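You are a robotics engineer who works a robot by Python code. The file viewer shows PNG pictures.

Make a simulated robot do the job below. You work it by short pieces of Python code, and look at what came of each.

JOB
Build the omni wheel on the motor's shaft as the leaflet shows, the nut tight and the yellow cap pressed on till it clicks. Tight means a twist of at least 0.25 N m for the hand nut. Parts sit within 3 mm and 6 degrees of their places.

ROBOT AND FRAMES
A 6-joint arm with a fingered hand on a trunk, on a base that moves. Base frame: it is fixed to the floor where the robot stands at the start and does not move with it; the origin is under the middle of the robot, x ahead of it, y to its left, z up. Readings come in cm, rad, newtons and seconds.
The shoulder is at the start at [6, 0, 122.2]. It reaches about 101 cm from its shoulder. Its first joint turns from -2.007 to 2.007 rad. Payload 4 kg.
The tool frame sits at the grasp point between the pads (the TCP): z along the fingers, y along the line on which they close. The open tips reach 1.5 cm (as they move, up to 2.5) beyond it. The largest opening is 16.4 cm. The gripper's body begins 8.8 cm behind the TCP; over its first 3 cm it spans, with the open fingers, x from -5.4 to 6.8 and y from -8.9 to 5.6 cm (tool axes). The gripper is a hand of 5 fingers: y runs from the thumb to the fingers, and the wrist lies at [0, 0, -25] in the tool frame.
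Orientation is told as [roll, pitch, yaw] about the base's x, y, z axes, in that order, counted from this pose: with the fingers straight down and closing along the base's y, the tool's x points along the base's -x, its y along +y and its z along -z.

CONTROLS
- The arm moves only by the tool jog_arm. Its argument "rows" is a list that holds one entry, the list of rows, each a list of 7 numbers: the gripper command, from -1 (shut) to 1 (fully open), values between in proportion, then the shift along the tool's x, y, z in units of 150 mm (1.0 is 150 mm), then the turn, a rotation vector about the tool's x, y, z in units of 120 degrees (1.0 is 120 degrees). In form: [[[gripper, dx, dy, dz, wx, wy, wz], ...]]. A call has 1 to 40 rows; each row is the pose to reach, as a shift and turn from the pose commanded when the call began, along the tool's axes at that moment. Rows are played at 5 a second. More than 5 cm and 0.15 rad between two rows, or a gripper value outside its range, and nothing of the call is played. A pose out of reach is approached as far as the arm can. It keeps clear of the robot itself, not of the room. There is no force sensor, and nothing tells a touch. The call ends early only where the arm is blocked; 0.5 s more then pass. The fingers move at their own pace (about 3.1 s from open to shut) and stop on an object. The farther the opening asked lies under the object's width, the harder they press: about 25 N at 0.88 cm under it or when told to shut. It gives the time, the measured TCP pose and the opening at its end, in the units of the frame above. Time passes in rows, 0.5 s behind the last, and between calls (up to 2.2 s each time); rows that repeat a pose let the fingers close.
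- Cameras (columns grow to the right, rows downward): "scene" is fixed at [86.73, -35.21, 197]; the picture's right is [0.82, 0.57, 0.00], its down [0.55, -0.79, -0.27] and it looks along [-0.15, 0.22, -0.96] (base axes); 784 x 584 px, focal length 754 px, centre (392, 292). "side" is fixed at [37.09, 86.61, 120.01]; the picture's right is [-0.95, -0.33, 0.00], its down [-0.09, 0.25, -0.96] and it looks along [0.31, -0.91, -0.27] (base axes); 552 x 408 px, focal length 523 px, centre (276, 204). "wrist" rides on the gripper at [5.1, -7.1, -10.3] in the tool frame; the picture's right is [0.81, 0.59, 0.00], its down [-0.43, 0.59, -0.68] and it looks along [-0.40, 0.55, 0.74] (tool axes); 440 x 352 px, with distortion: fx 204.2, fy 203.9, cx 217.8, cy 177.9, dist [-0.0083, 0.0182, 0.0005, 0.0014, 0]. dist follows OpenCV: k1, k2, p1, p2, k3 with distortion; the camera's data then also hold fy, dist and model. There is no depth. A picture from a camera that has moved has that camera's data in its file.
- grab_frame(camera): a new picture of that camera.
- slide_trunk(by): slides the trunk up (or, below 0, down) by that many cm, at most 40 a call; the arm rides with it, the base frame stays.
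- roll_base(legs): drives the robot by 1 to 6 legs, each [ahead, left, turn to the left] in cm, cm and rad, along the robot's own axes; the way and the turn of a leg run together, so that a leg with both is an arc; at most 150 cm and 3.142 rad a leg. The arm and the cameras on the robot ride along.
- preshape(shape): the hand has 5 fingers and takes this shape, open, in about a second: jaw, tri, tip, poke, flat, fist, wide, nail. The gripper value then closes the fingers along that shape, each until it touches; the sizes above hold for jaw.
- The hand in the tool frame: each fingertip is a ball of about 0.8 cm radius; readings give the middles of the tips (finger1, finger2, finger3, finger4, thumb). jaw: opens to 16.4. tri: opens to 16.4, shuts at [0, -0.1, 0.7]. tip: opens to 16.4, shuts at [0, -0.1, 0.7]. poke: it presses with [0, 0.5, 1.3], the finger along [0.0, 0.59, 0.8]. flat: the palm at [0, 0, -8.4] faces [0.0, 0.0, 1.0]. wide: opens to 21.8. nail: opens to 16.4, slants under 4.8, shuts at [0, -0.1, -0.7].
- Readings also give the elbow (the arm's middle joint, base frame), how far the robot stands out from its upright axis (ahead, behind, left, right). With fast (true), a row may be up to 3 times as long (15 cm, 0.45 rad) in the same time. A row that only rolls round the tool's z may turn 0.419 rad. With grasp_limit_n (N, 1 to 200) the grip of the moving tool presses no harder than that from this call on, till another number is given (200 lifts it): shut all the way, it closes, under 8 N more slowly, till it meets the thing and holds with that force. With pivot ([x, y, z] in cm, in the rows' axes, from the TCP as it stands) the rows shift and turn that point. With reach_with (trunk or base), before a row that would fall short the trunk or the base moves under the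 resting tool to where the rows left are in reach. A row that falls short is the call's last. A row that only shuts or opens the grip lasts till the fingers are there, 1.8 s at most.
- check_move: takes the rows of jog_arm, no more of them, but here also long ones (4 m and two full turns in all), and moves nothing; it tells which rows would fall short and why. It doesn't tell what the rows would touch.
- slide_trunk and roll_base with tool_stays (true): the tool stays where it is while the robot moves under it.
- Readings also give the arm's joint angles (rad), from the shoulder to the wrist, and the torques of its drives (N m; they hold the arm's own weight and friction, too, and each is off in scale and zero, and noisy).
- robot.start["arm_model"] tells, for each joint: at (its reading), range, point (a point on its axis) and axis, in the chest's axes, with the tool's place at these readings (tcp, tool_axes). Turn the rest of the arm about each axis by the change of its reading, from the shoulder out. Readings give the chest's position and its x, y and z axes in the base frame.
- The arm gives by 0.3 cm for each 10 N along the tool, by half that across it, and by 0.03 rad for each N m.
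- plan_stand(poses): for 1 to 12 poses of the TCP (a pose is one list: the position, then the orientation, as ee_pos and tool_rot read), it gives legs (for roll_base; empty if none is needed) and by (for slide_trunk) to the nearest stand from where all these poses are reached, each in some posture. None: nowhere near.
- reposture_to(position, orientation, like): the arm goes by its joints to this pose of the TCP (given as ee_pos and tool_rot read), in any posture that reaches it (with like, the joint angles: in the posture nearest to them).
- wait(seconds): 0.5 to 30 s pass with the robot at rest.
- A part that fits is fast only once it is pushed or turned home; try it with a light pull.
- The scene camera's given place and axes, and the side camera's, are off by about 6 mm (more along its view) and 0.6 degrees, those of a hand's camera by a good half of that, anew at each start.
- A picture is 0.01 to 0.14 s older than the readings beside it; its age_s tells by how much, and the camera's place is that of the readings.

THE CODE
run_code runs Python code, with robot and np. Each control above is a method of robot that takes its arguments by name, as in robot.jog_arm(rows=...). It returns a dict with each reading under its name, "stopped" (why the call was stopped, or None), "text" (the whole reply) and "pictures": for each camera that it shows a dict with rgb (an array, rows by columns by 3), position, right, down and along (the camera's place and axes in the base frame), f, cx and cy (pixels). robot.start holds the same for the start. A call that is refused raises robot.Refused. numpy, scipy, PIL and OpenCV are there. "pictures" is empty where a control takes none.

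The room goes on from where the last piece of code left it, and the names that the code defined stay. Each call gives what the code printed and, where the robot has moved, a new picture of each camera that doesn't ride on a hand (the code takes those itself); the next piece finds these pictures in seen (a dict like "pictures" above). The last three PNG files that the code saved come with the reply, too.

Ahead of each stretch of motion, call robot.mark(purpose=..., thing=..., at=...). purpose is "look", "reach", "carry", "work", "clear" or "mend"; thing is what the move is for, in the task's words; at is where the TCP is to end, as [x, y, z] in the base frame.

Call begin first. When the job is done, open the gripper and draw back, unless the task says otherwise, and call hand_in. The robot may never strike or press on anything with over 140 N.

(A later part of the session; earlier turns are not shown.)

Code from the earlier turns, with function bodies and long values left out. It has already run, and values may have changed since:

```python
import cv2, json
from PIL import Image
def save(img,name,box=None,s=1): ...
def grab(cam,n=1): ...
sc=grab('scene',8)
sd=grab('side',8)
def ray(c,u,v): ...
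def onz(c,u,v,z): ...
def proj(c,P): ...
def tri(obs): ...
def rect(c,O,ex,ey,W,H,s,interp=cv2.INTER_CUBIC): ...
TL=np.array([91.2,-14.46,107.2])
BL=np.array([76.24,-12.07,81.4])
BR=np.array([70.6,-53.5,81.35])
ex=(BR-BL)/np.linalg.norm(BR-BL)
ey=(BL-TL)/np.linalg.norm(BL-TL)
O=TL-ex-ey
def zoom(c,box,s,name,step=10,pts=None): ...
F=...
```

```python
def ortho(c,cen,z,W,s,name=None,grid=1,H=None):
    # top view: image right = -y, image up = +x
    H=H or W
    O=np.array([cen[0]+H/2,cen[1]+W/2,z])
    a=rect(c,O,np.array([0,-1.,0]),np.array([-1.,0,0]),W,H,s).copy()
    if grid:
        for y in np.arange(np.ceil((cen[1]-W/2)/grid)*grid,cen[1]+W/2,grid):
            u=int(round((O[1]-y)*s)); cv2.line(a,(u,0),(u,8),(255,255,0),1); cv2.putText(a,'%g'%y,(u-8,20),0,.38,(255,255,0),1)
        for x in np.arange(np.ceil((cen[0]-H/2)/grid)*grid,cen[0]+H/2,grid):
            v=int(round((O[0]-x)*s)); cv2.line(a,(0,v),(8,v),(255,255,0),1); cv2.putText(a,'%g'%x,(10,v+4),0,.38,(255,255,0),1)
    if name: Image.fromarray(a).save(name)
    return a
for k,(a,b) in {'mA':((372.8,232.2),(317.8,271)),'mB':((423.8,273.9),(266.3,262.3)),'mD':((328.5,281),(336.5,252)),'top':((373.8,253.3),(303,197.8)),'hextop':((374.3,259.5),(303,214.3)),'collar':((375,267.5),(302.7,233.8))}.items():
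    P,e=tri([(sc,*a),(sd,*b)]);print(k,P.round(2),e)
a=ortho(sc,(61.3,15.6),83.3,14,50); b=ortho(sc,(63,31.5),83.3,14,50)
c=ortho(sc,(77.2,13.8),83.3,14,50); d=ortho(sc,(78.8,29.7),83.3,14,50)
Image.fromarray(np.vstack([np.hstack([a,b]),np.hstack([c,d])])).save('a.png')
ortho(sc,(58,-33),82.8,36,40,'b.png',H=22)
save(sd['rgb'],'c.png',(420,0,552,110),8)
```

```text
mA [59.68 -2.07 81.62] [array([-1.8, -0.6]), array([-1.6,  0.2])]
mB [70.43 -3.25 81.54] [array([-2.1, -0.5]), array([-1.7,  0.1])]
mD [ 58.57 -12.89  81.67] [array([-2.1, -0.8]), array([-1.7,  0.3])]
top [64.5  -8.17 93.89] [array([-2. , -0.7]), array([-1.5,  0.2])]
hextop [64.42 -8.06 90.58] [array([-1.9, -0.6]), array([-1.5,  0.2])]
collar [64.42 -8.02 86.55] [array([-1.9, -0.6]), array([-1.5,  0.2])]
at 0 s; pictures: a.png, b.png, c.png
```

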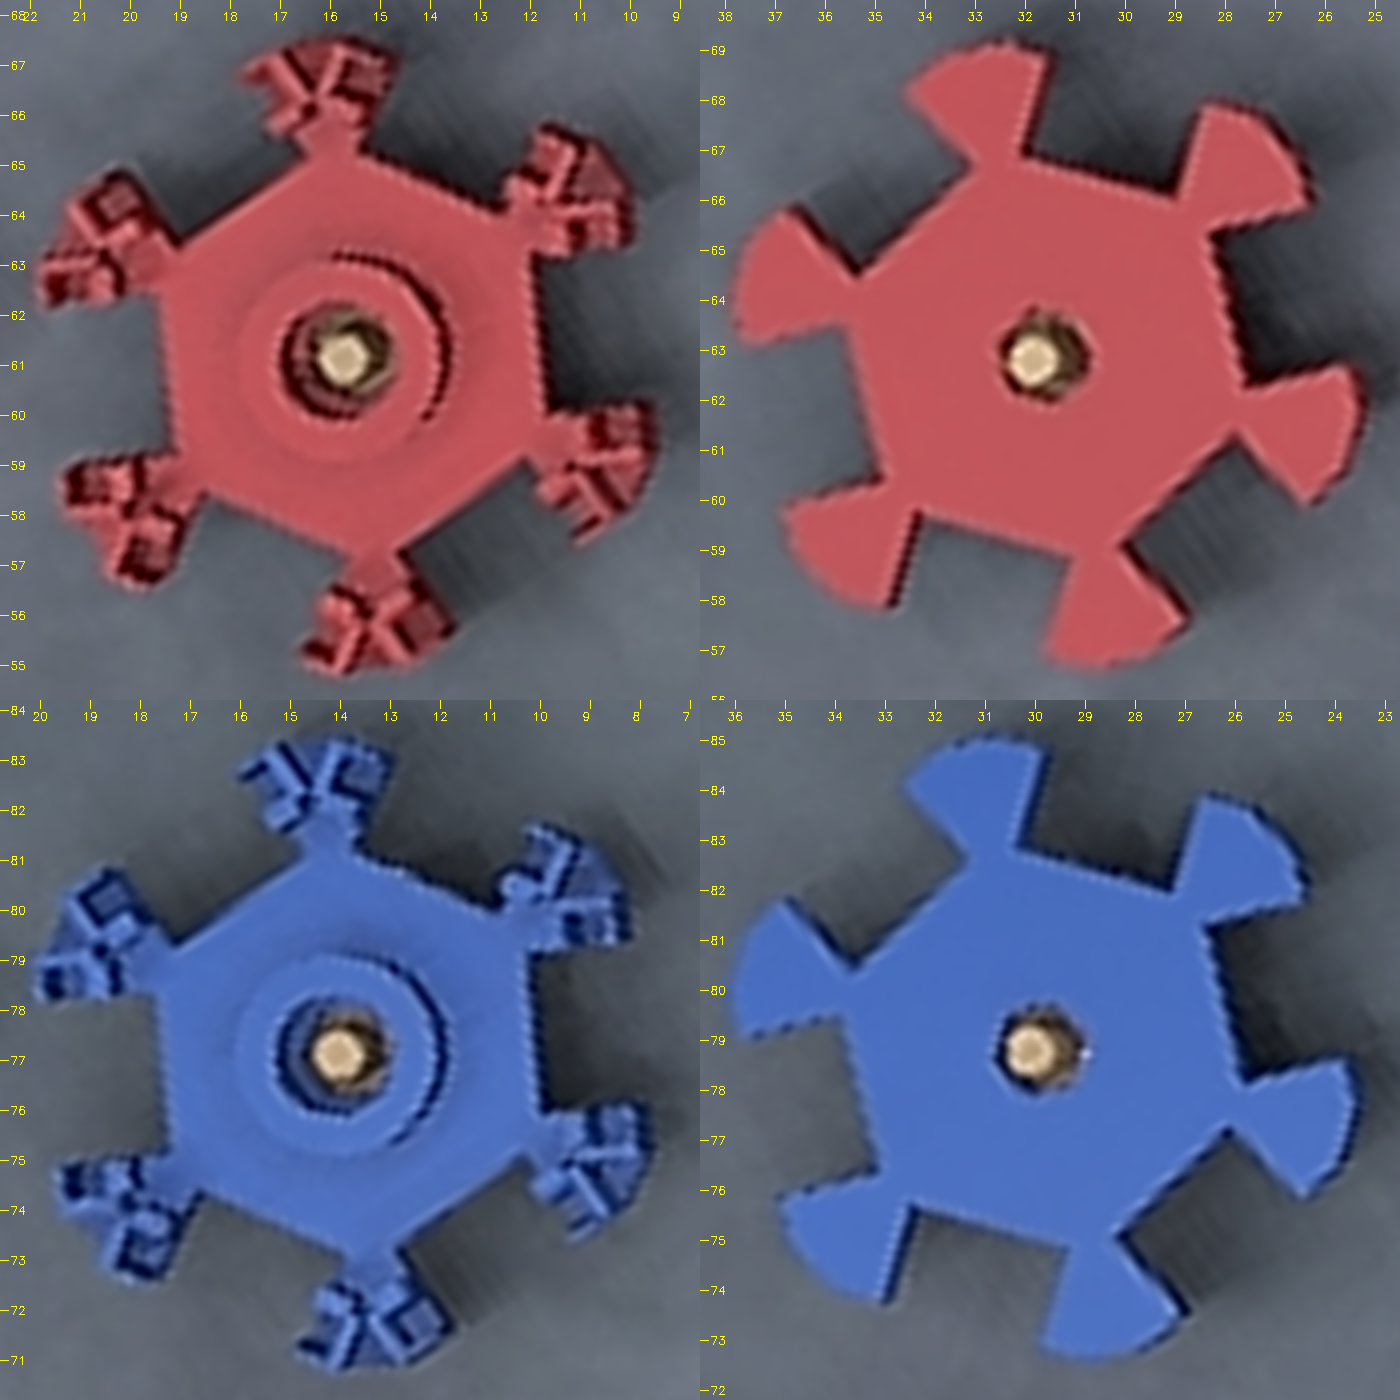

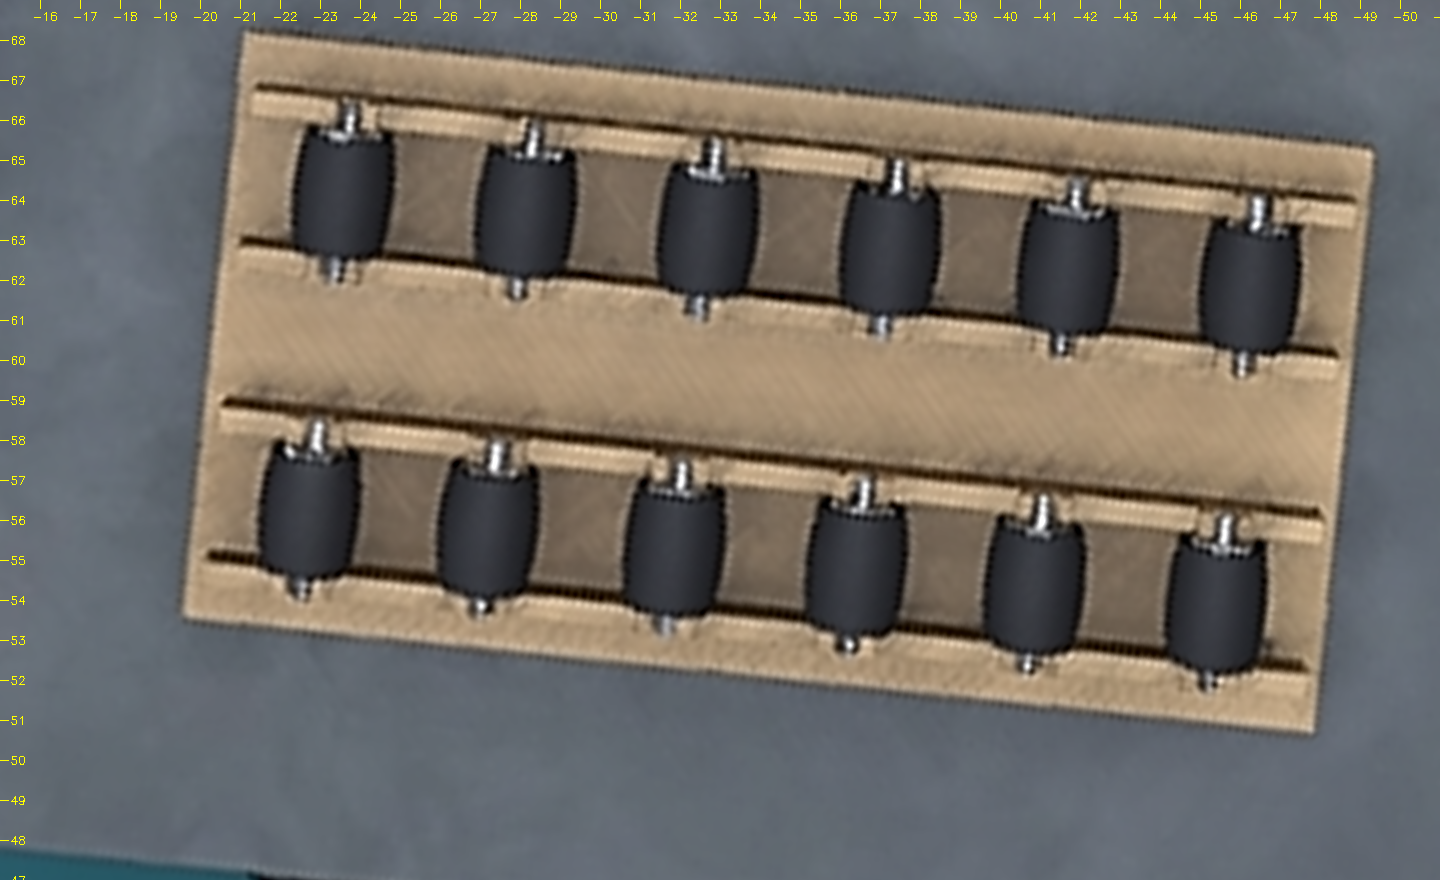

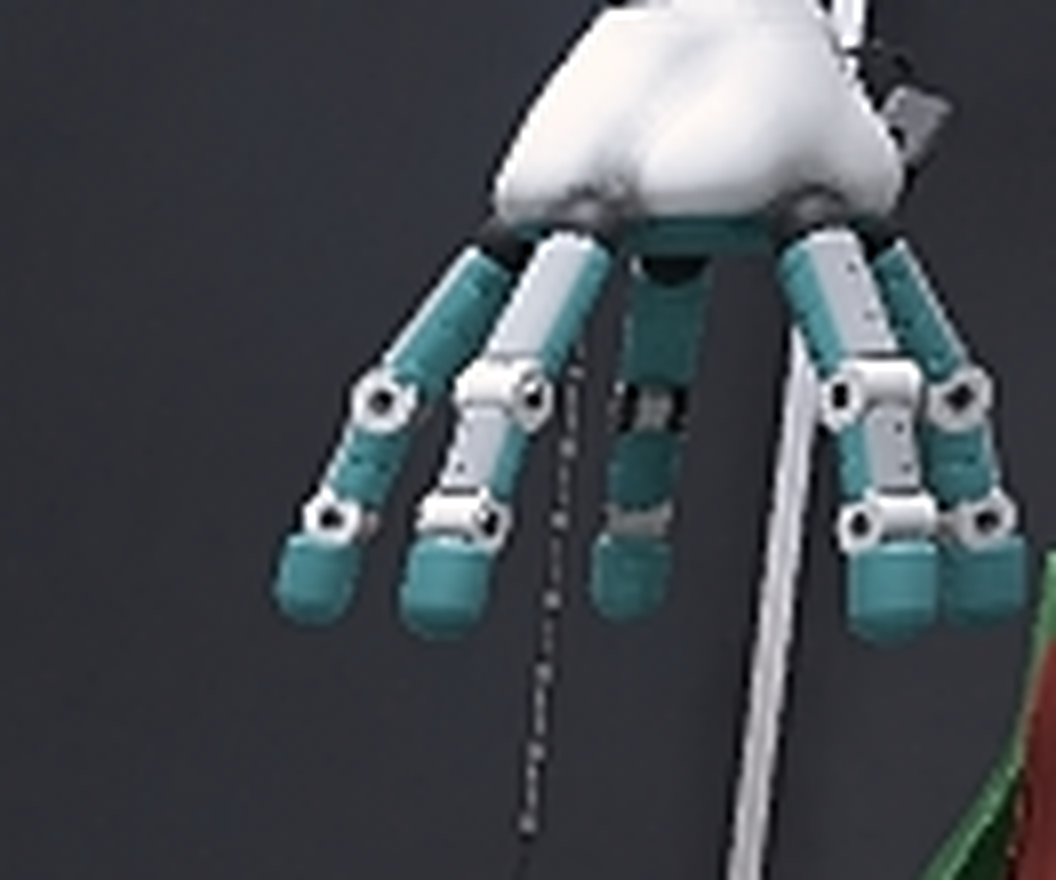

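```python
robot.mark(purpose='reach',thing='red cradle plate',at=[61.3,15.6,84.0])
r=robot.preshape(shape='tip')
print(r['text'])
sd=grab('side',4); save(sd['rgb'],'a.png',(420,0,552,110),8)
w=grab('wrist',4); save(w['rgb'],'b.png',None,3)
```

```text
time_s: 0.9
ee_pos: [29.54, -42.57, 116.83]
tool_rot: [0.002, 0.002, 0.0]
finger_gap: 16.41
shape: tip
fingertips: [[11.12, -3.56, -0.88], [5.39, 7.34, 0.7], [-5.32, 7.34, 0.75], [-11.06, -3.57, -0.82], [0.04, -9.03, 0.74]]
joint angles: [1.065, 0.194, 0.0, 1.833, 0.0, 1.117, -2.635]
joint torques: [-0.64, -15.46, 1.78, -9.2, 0.05, -0.1, -0.06]
elbow: [10.87, -9.56, 156.38]
trunk travel left (down, up): [-75.0, 24.0]
robot x, y, heading: [-0.5, 0.02, 0.0]
stands out: [42.0, 30.8, 30.8, 52.5]
chest position: [0.12, -0.05, 122.18]
chest axes: [[1.0, 0.0, -0.0004], [0.0, 1.0, 0.0005], [0.0004, -0.0005, 1.0]]
at 1 s; pictures: scene, side, a.png, b.png
```

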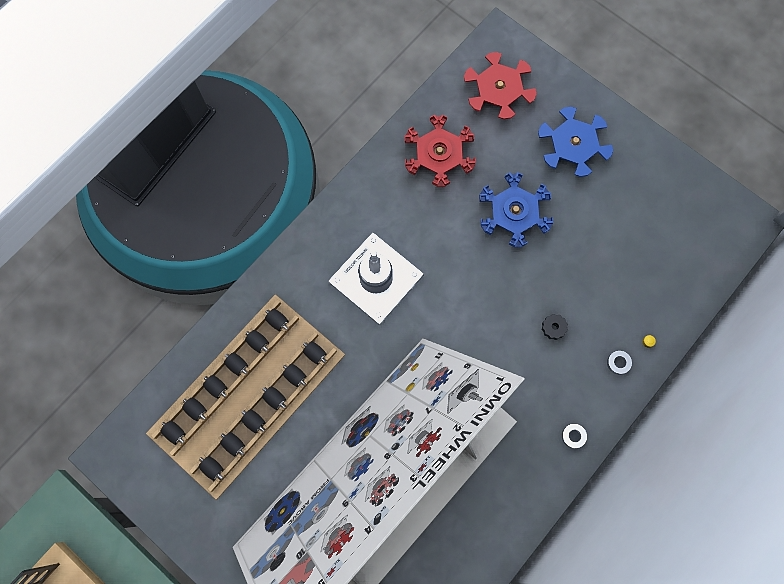

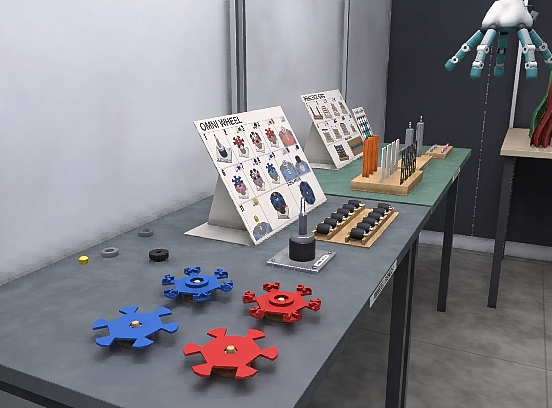

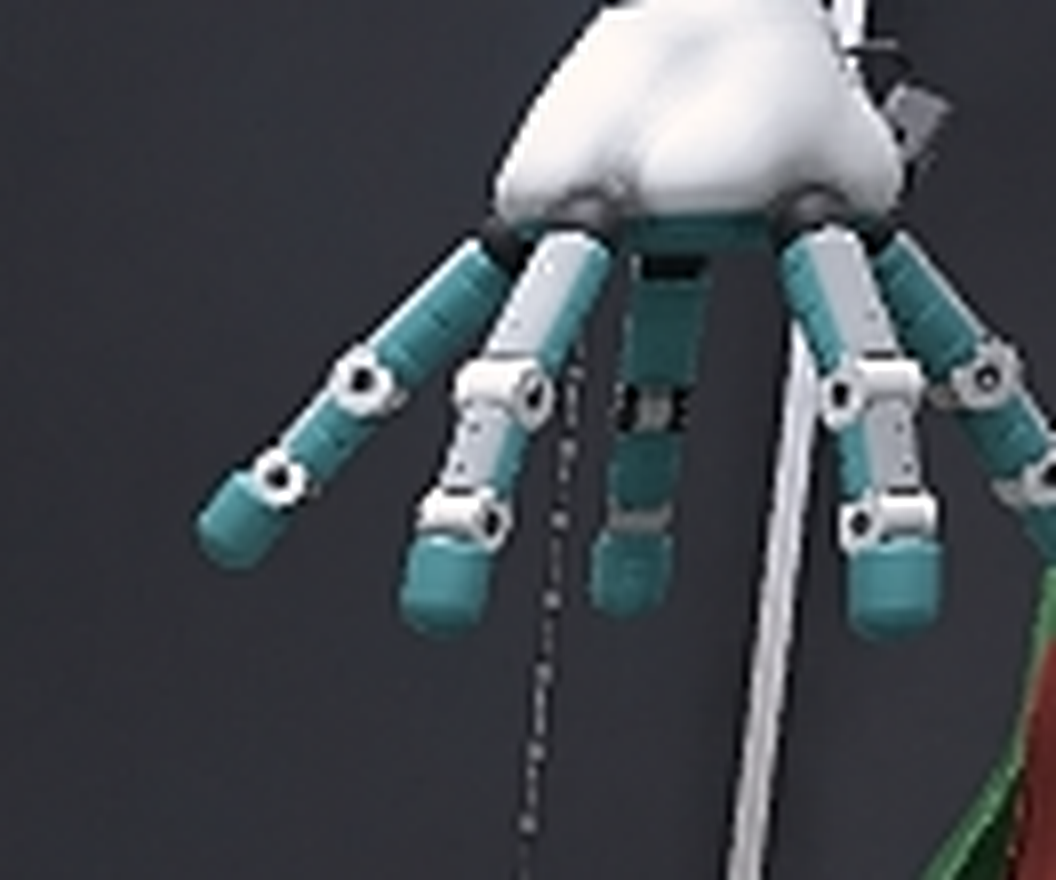

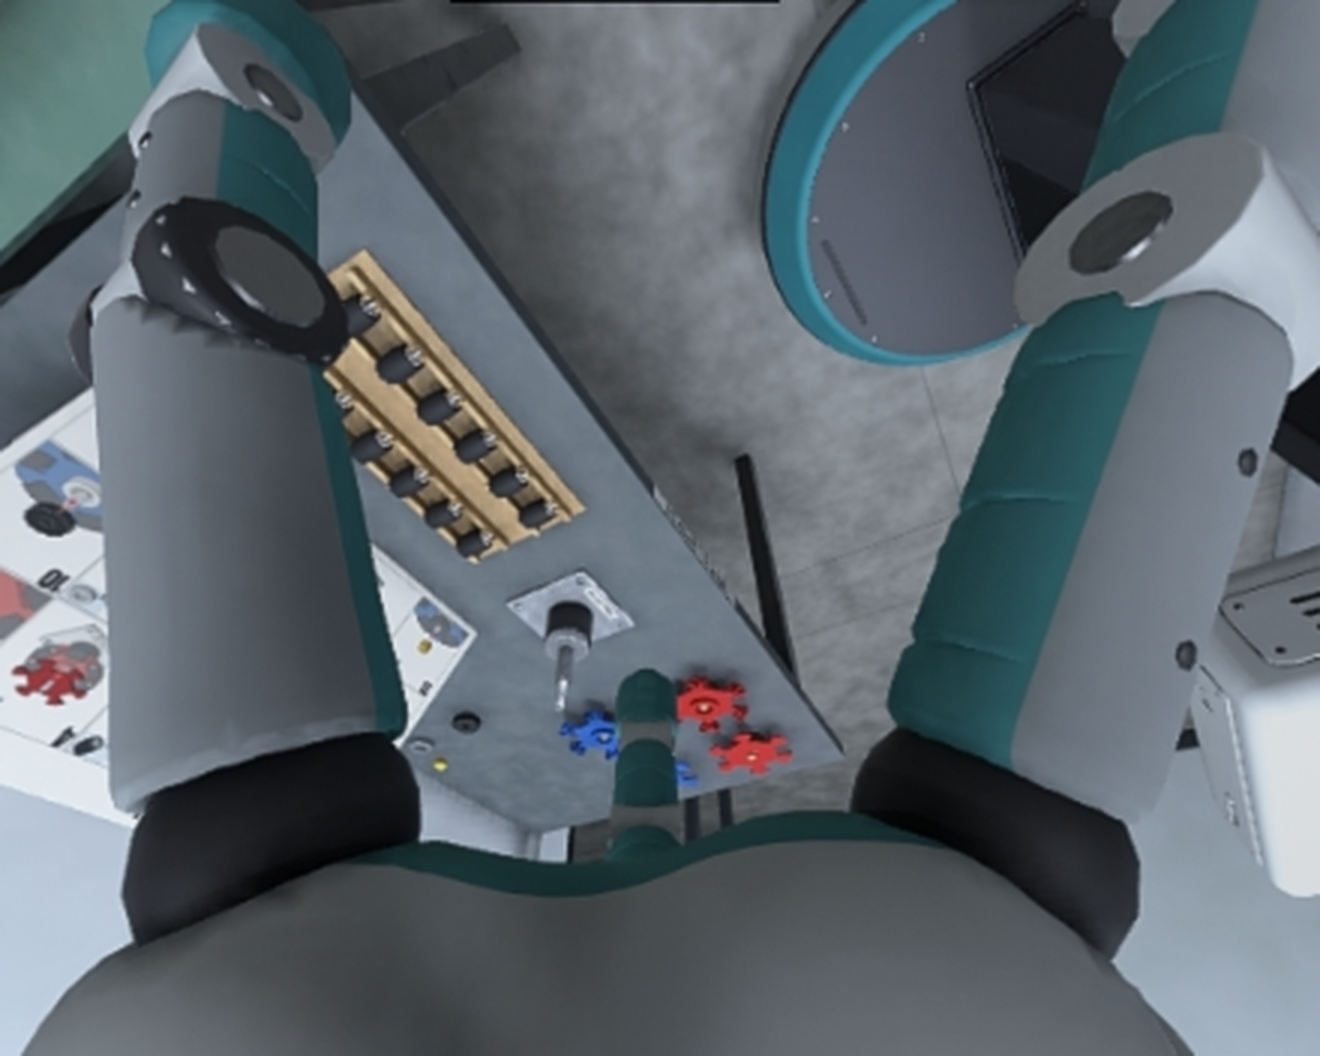

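```python
from scipy.spatial.transform import Rotation as Ro, Slerp
from scipy.optimize import least_squares
from scipy import ndimage as ndi
np.set_printoptions(suppress=True,precision=3,linewidth=160)
D=np.pi/180
R0=np.diag([-1.,1,-1])
def Rof(rpy): return Ro.from_euler('xyz',rpy).as_matrix()@R0
def Rz(a): return Ro.from_euler('z',a).as_matrix()
def Rx(a): return Ro.from_euler('x',a).as_matrix()
def Ry(a): return Ro.from_euler('y',a).as_matrix()
def RV(v): return Ro.from_rotvec(v).as_matrix()
def Rt(yaw,tx=0,ty=0): return Rz(yaw*D)@R0@Rx(tx*D)@Ry(ty*D)   # degrees; tilts about the tool's own x,y
class S: pass
S.p=np.array([29.55,-42.59,116.81]); S.o=np.array([0.,0,0]); S.g=1.0; S.r=r; S.log=[]
def gval(gap): return float(np.clip(gap/16.4*2-1,-1,1))
def meas(r=None):
    r=r or S.r; return np.array(r['ee_pos'],float),Rof(r['tool_rot'])
def path(wps,v=4.2,w=0.135,blend=3.0,ease=True,acc=1.6):
    # wps: list of (pos, (yaw,tx,ty), grip[, speed cm/row])
    pts=[np.r_[S.p,S.o,S.g,wps[0][3] if len(wps[0])>3 else v]]
    for q in wps: pts.append(np.r_[q[0],q[1],q[2],q[3] if len(q)>3 else v])
    dense=[pts[0].copy()];
    def L(a,b): return np.linalg.norm((b-a)[:3])
    cur=pts[0]
    for i in range(1,len(pts)):
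        a,b=pts[i-1],pts[i]
        if i<len(pts)-1 and blend>0:
            c=pts[i+1]; f1=min(.45,blend/max(L(a,b),1e-6)); f2=min(.45,blend/max(L(b,c),1e-6))
            b1=b+(a-b)*f1; b2=b+(c-b)*f2
        else: b1=b; b2=None
        for t in np.linspace(0,1,200)[1:]:
            x=cur+(b1-cur)*t; x[7]=b[7]; dense.append(x)
        if b2 is not None:
            for t in np.linspace(0,1,60)[1:]:
                x=(1-t)**2*b1+2*t*(1-t)*b+t*t*b2; x[7]=b[7]+(c[7]-b[7])*t; dense.append(x)
            cur=b2
    X=np.array(dense); d=np.diff(X,axis=0)
    dl=np.linalg.norm(d[:,:3],axis=1); da=np.linalg.norm(d[:,3:6],axis=1)*D
    ds=np.maximum.reduce([dl,da/w*v,np.abs(d[:,6])/0.125*v*0.999,np.full(len(dl),1e-7)])
    vm=np.minimum(v,X[1:,7]*ds/np.maximum(dl,1e-9))
    if ease:
        vv=vm.copy(); pv=0.5
        for i in range(len(vv)): pv=vv[i]=min(vv[i],np.sqrt(pv*pv+2*acc*ds[i]))
        pv=0.3
        for i in range(len(vv))[::-1]: pv=vv[i]=min(vv[i],np.sqrt(pv*pv+2*acc*ds[i]))
        vm=vv
    T=np.r_[0,np.cumsum(ds/vm)]; n=max(1,int(np.ceil(T[-1]-1e-6)))
    ts=np.arange(1,n+1)/n*T[-1]
    return np.stack([np.interp(ts,T,X[:,k]) for k in range(7)],1)
def torows(X):
    Rc=Rt(*S.o); rows=[]
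    for x in X:
        dp=Rc.T@(x[:3]-S.p)/15; rv=Ro.from_matrix(Rc.T@Rt(*x[3:6])).as_rotvec()/(120*D)
        rows.append([float(np.clip(x[6],-1,1)),*map(float,dp),*map(float,rv)])
    return rows
def report(r=None):
    p,R=meas(r); r=r or S.r
    print('t',r['time_s'],'pos',p,'err',p-S.p,'roterr(deg)',Ro.from_matrix(R@Rt(*S.o).T).as_rotvec()/D,'gap',r['finger_gap'],'stopped',r['stopped'])
def play(X,quiet=False,**kw):
    X=np.atleast_2d(X); i=0
    while i<len(X):
        n=min(40,len(X)-i)
        while n>1 and np.abs(X[i:i+n,3]-S.o[0]).max()>175: n-=1
        Y=X[i:i+n]
        r=robot.jog_arm(rows=[torows(Y)],**kw); S.r=r
        S.p=Y[-1,:3].copy(); S.o=Y[-1,3:6].copy(); S.g=Y[-1,6]; i+=n
        S.log.append((S.p.copy(),S.o.copy(),S.g,{k:v for k,v in r.items() if k!='pictures'}))
        if r['stopped']: print('STOPPED',r['text']); break
    if not quiet: report()
    return r
def go(wps,hold=0,kw={},**k):
    X=path(wps,**k)
    if hold: X=np.vstack([X]+[X[-1:]]*hold)
    return play(X,**kw)
def chk(wps,**k):
    X=path(wps,**k); print(len(X),'rows'); 
    idx=np.unique(np.linspace(0,len(X)-1,min(40,len(X))).round().astype(int))
    print(robot.check_move(rows=[torows(X[idx])])['text'])
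W=[]
def shot(tag,n=4):
    w=grab('wrist',n); w['tag']=tag; w['p'],w['R']=meas(); w['tips']=np.array(S.r['fingertips']); w['cp']=S.p.copy(); w['co']=S.o.copy()
    w['scene']=grab('scene',2); w['side']=grab('side',2)
    W.append(w); return w
w0=shot('start')
print(w0['R'].T@(w0['position']-w0['p']), w0['R'].T@np.stack([w0['right'],w0['down'],w0['along']],1))
g=gval(12.0)
chk([((50,-25,103),(-20,0,0),g),((58,-8,98),(-38,0,0),g),((62.3,16.3,90),(-54.5,0,0),g),((62.3,16.3,84),(-54.5,0,0),g)])
for u,v in [(496,7),(68,458),(783,215)]: print(onz(sc,u,v,81))
print(robot.plan_stand(poses=[[103.5,-11.7,82.5,0,0,-1.57],[105.6,7.4,82.5,0,0,-1.57],[64.4,-8,97,0,0,-1.57],[59,-8,90,0,0,-1.57],[53.5,-45,83,0,0,0]])['text'])
```

```text
[  4.99   -6.96  -10.234] [[ 0.809 -0.431 -0.399]
 [ 0.587  0.597  0.547]
 [ 0.002 -0.677  0.736]]
22 rows
every row is in reach
fingertips at the last pose, as now bent (base frame): [[52.9, 23.3, 84.9], [65.2, 24.9, 83.3], [71.3, 16.3, 83.3], [65.8, 5.2, 84.9], [55.0, 11.1, 83.3]]
[53.374 45.761 81.   ]
[ 42.819 -57.484  81.   ]
[113.647  39.042  81.   ]
legs: [[30.0, 7.5, 0.0]]
by: -20.0
at 1 s; pictures: scene, side
```

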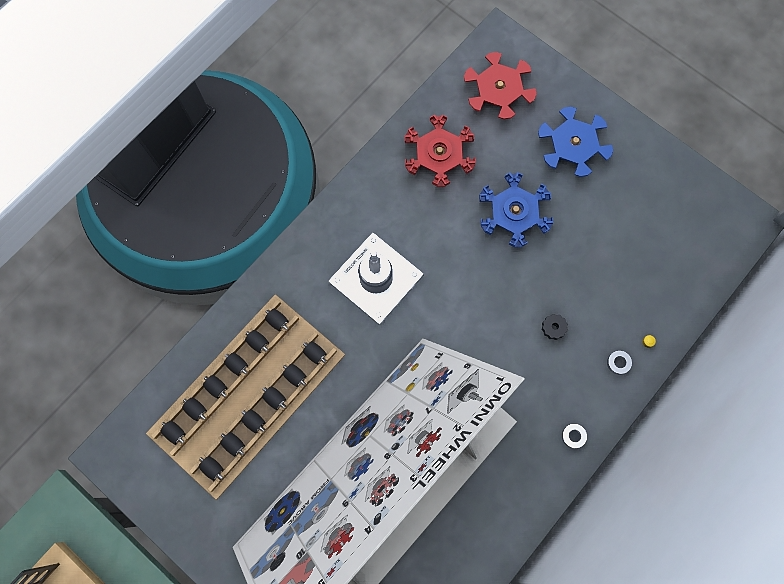

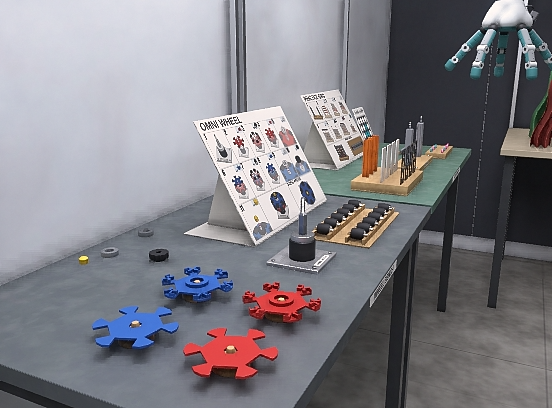

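```python
robot.mark(purpose='reach',thing='red cradle plate',at=[62.3,16.3,84.0])
go([((51,-31,98),(-18,0,0),gval(14))])
w=shot('p1'); print(w['tips']); save(w['rgb'],'a.png',None,3)
print(w['R'].T@(w['position']-w['p']), w['R'].T@np.stack([w['right'],w['down'],w['along']],1))
go([((59,-11,98),(-36,0,0),gval(12))])
w=shot('p2'); print(w['tips']); save(w['rgb'],'b.png',None,3)
print(w['R'].T@(w['position']-w['p']), w['R'].T@np.stack([w['right'],w['down'],w['along']],1))
print(S.r['text'])
```

```text
t 4.0 pos [ 50.9  -30.94  97.92] err [-0.1   0.06 -0.08] roterr(deg) [-0.055  0.018  0.066] gap 13.7 stopped None
[[ 11.25  -3.66  -1.1 ]
 [  4.59   6.3    0.57]
 [ -4.68   6.31   0.62]
 [-11.17  -3.75  -1.18]
 [  0.02  -7.81   0.59]]
[  5.017  -7.047 -10.393] [[ 0.81  -0.43  -0.399]
 [ 0.587  0.594  0.55 ]
 [ 0.    -0.68   0.733]]
t 6.8 pos [ 58.85 -11.03  98.04] err [-0.15 -0.03  0.04] roterr(deg) [0.    0.    0.362] gap 11.96 stopped None
[[ 11.01  -3.53  -0.8 ]
 [  4.04   5.45   0.74]
 [ -4.     5.54   0.59]
 [-10.86  -3.48  -0.74]
 [  0.    -6.87   0.75]]
[  5.099  -7.064 -10.37 ] [[ 0.808 -0.432 -0.4  ]
 [ 0.589  0.594  0.548]
 [ 0.001 -0.679  0.735]]
time_s: 6.8
ee_pos: [58.85, -11.03, 98.04]
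tool_rot: [0.0, 0.0, -0.622]
finger_gap: 11.96
shape: tip
fingertips: [[11.01, -3.53, -0.8], [4.04, 5.45, 0.74], [-4.0, 5.54, 0.59], [-10.86, -3.48, -0.74], [0.0, -6.87, 0.75]]
joint angles: [0.206, 0.588, 0.0, 1.78, 0.0, 0.77, -1.154]
joint torques: [-0.45, -20.95, 1.74, -7.26, 0.08, -0.11, -0.15]
elbow: [28.26, -4.88, 149.53]
joints allow a turn about the tool's z of: [4.014, -1.745]
trunk travel left (down, up): [-75.0, 24.0]
robot x, y, heading: [-0.5, 0.02, 0.0]
stands out: [67.7, 30.8, 30.8, 30.8]
chest position: [0.19, -0.03, 122.17]
chest axes: [[1.0, 0.0, -0.0017], [0.0, 1.0, -0.0004], [0.0017, 0.0004, 1.0]]
at 7 s; pictures: scene, side, a.png, b.png
```

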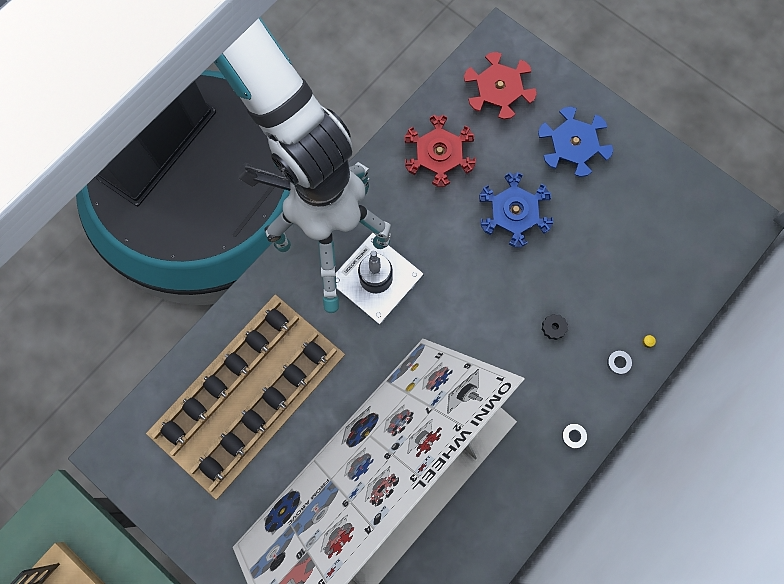

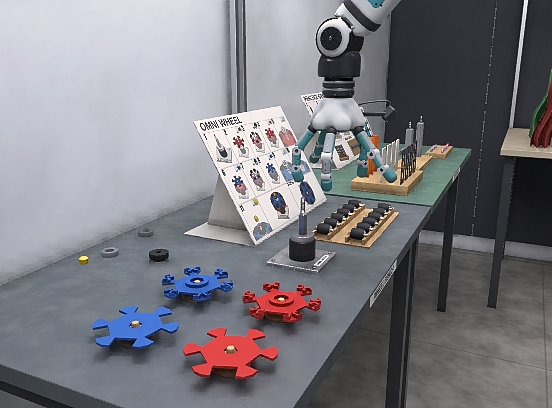

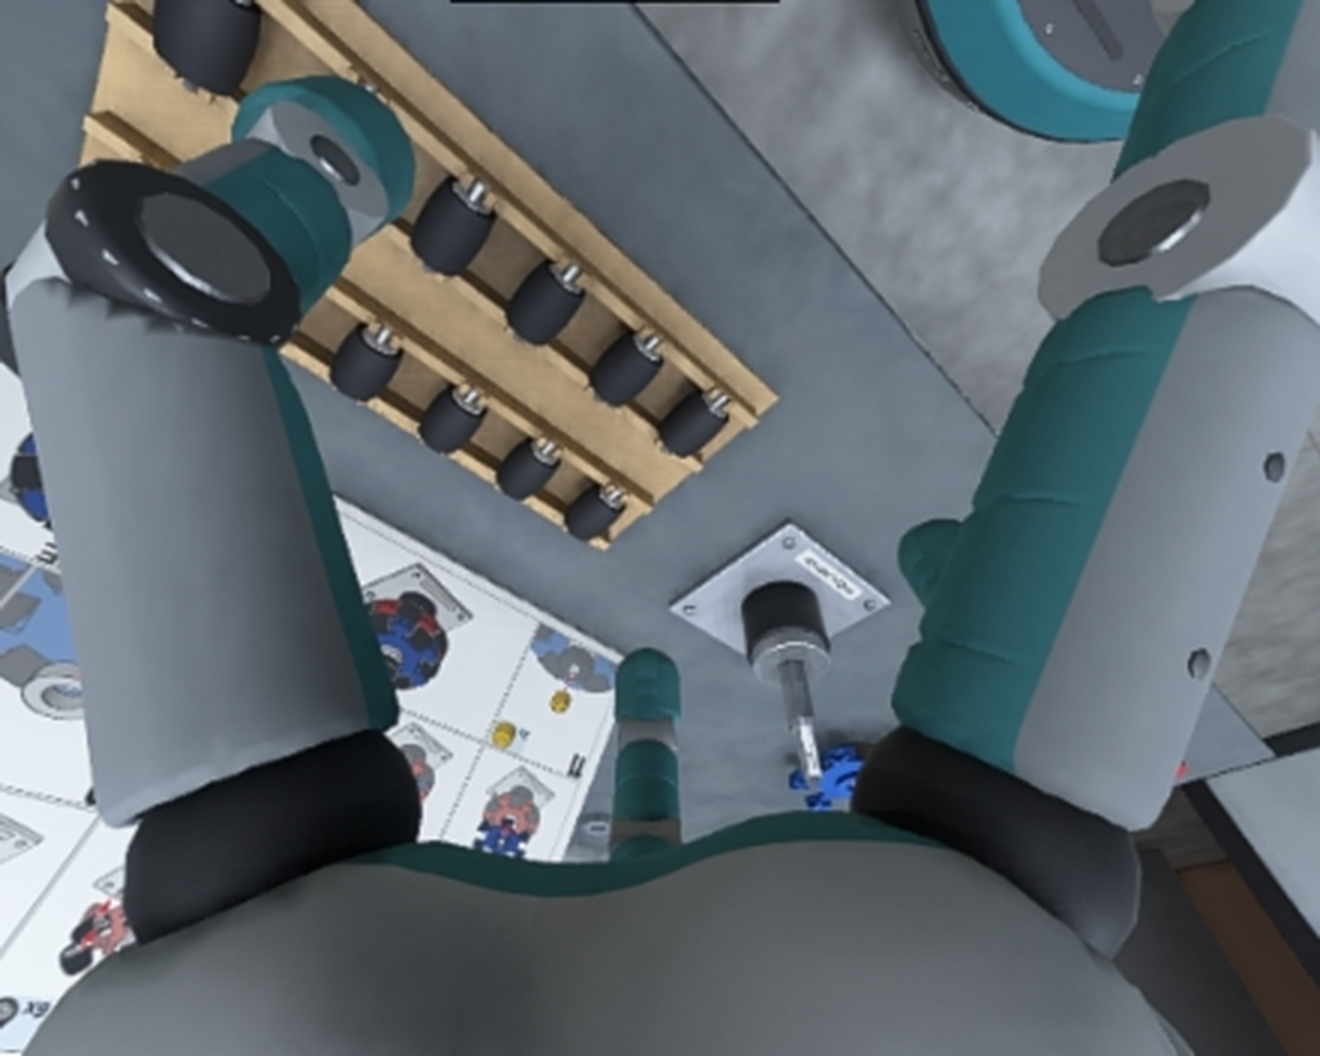

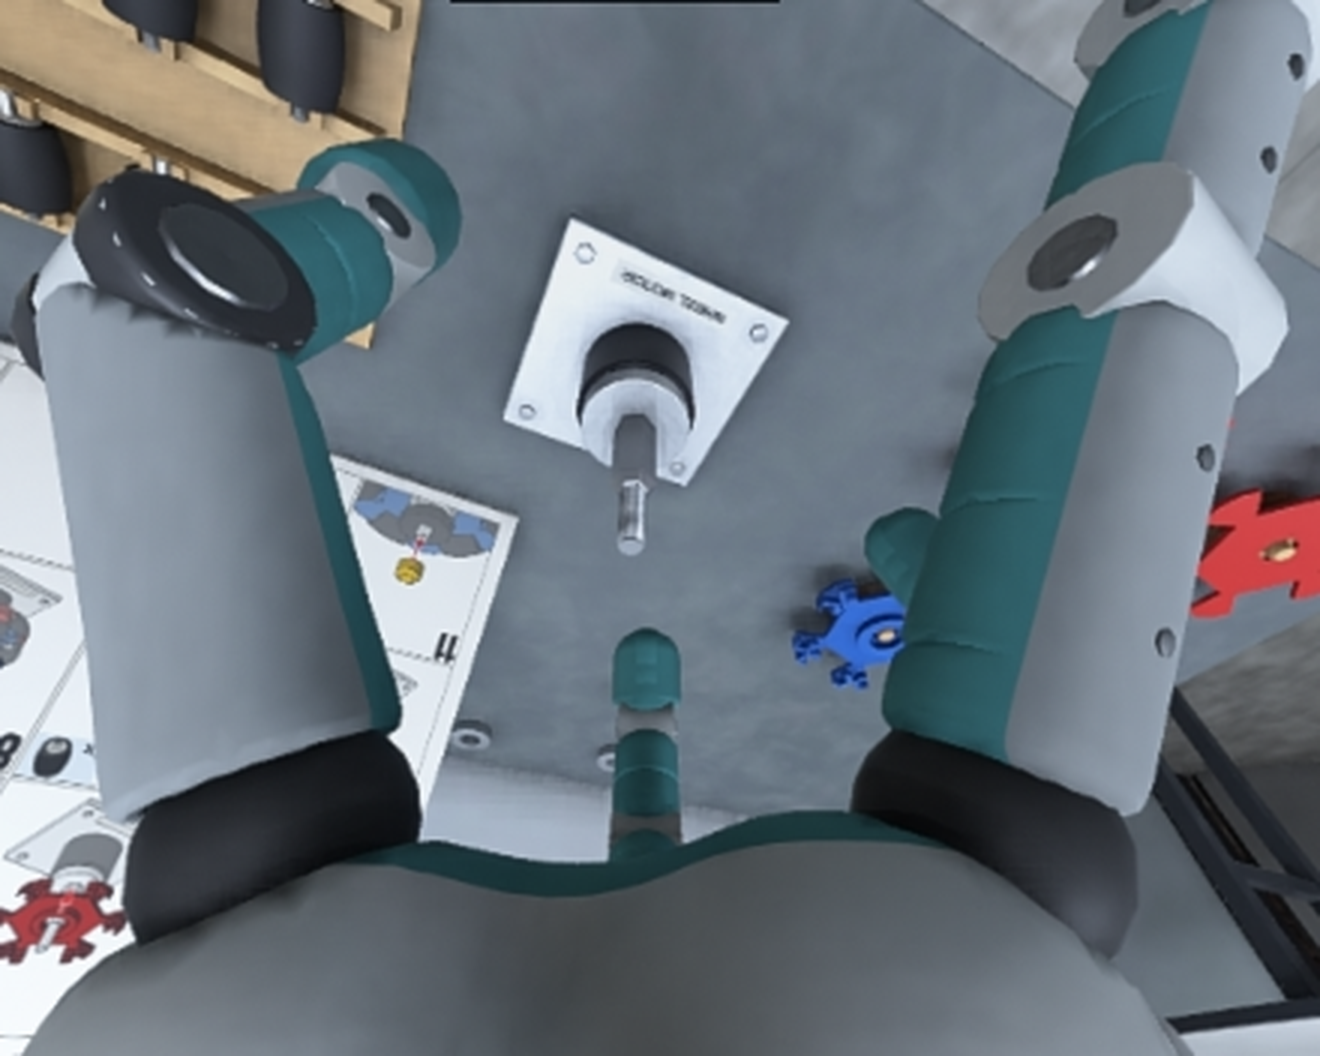

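```python
zoom(W[2],(160,65,270,195),9,'a.png')
zoom(W[1],(215,165,305,270),11,'b.png')
zoom(W[2]['scene'],(320,225,430,330),10,'c.png')
```

```text
at 7 s; pictures: a.png, b.png, c.png
```

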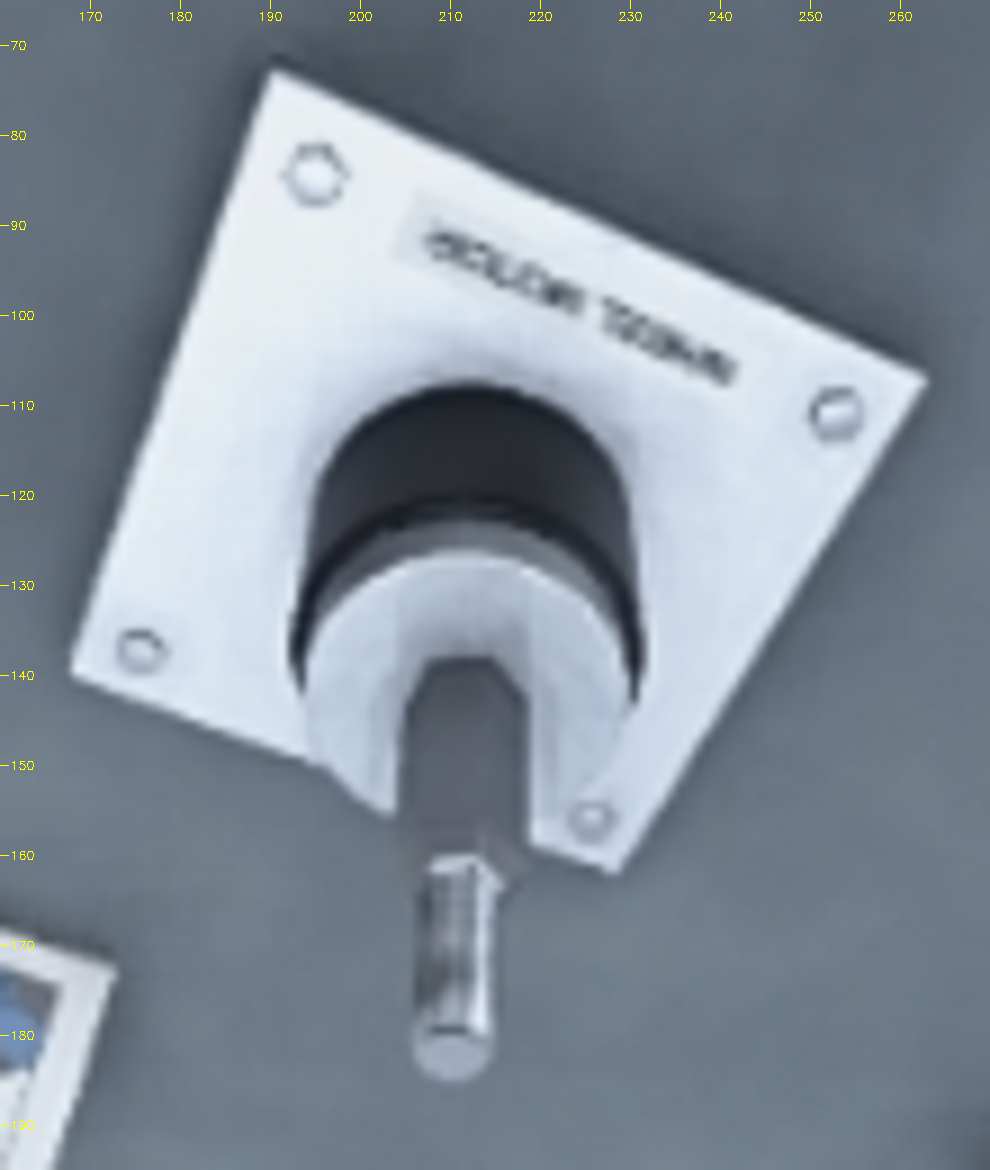

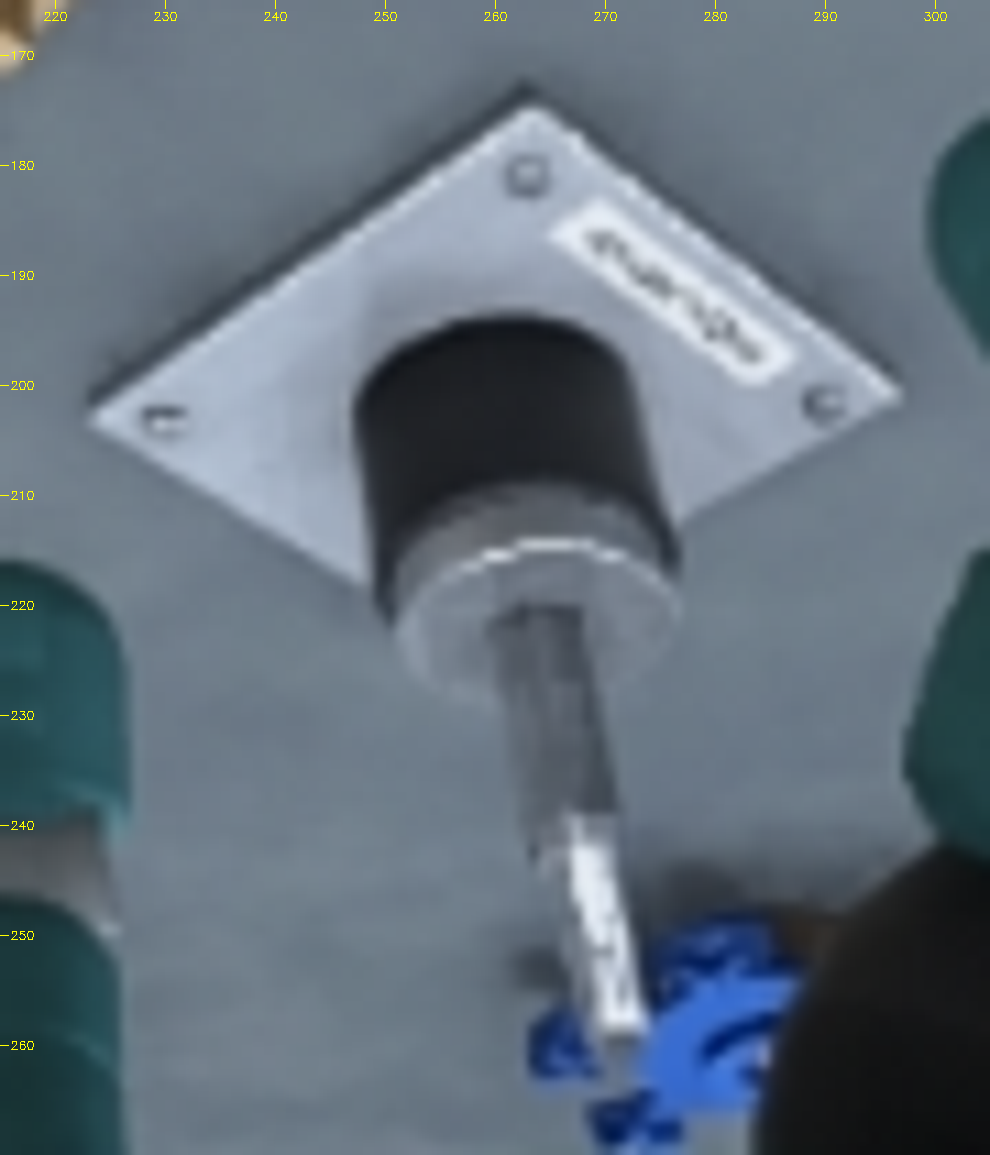

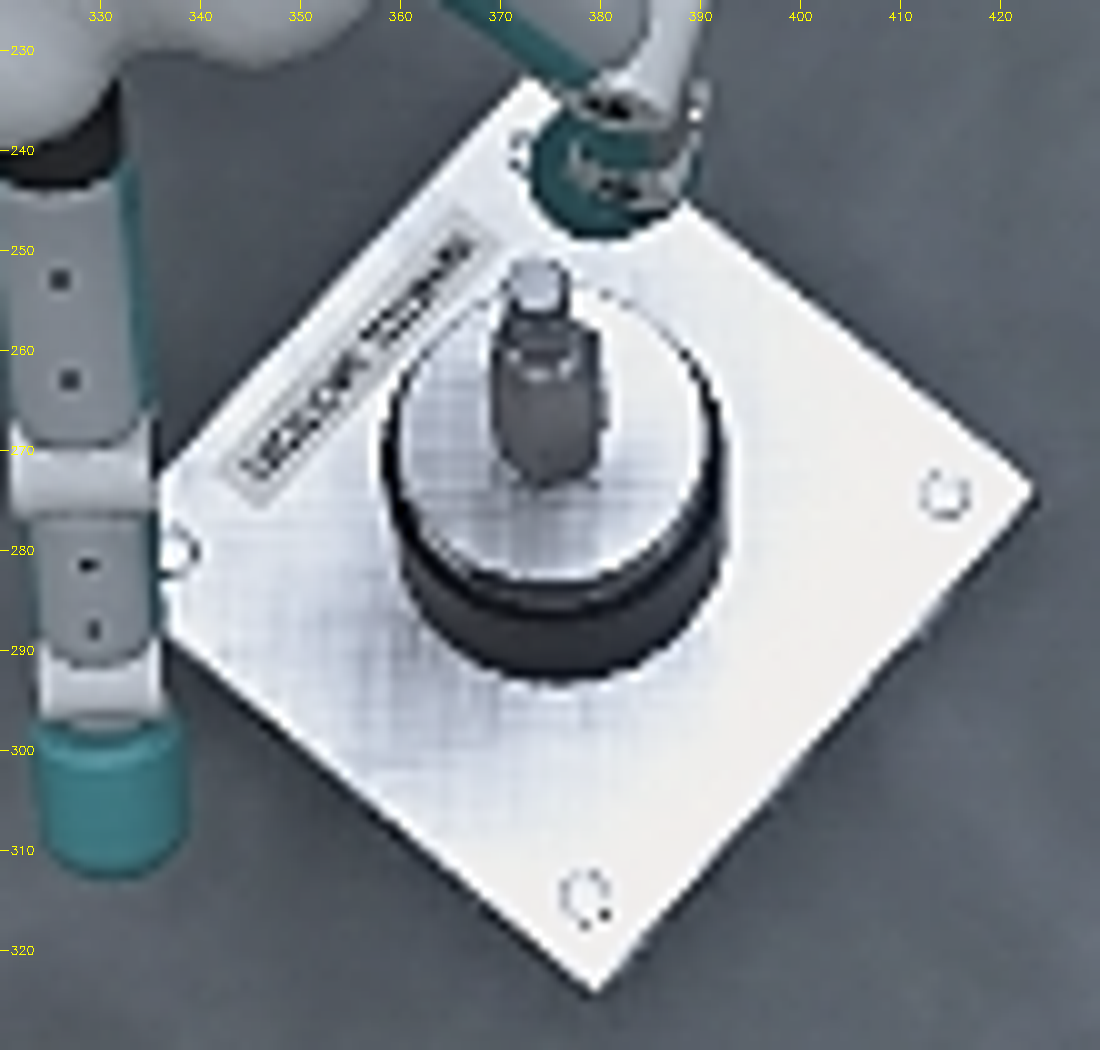

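```python
go([((61.3,9,97),(-50,0,0),gval(12)),((62.2,16.2,90),(-54.5,0,0),gval(12))])
w=shot('p3'); save(w['rgb'],'a.png',None,3)
print(w['R'].T@(w['position']-w['p']), w['R'].T@np.stack([w['right'],w['down'],w['along']],1))
zoom(w['side'],(200,180,360,340),7,'b.png')
```

```text
t 9.2 pos [62.23 16.3  90.23] err [0.03 0.1  0.23] roterr(deg) [-0.3   -0.073  0.069] gap 11.96 stopped None
[  5.055  -6.868 -10.102] [[ 0.808 -0.435 -0.398]
 [ 0.589  0.594  0.547]
 [-0.001 -0.677  0.736]]
at 9 s; pictures: scene, side, a.png, b.png
```

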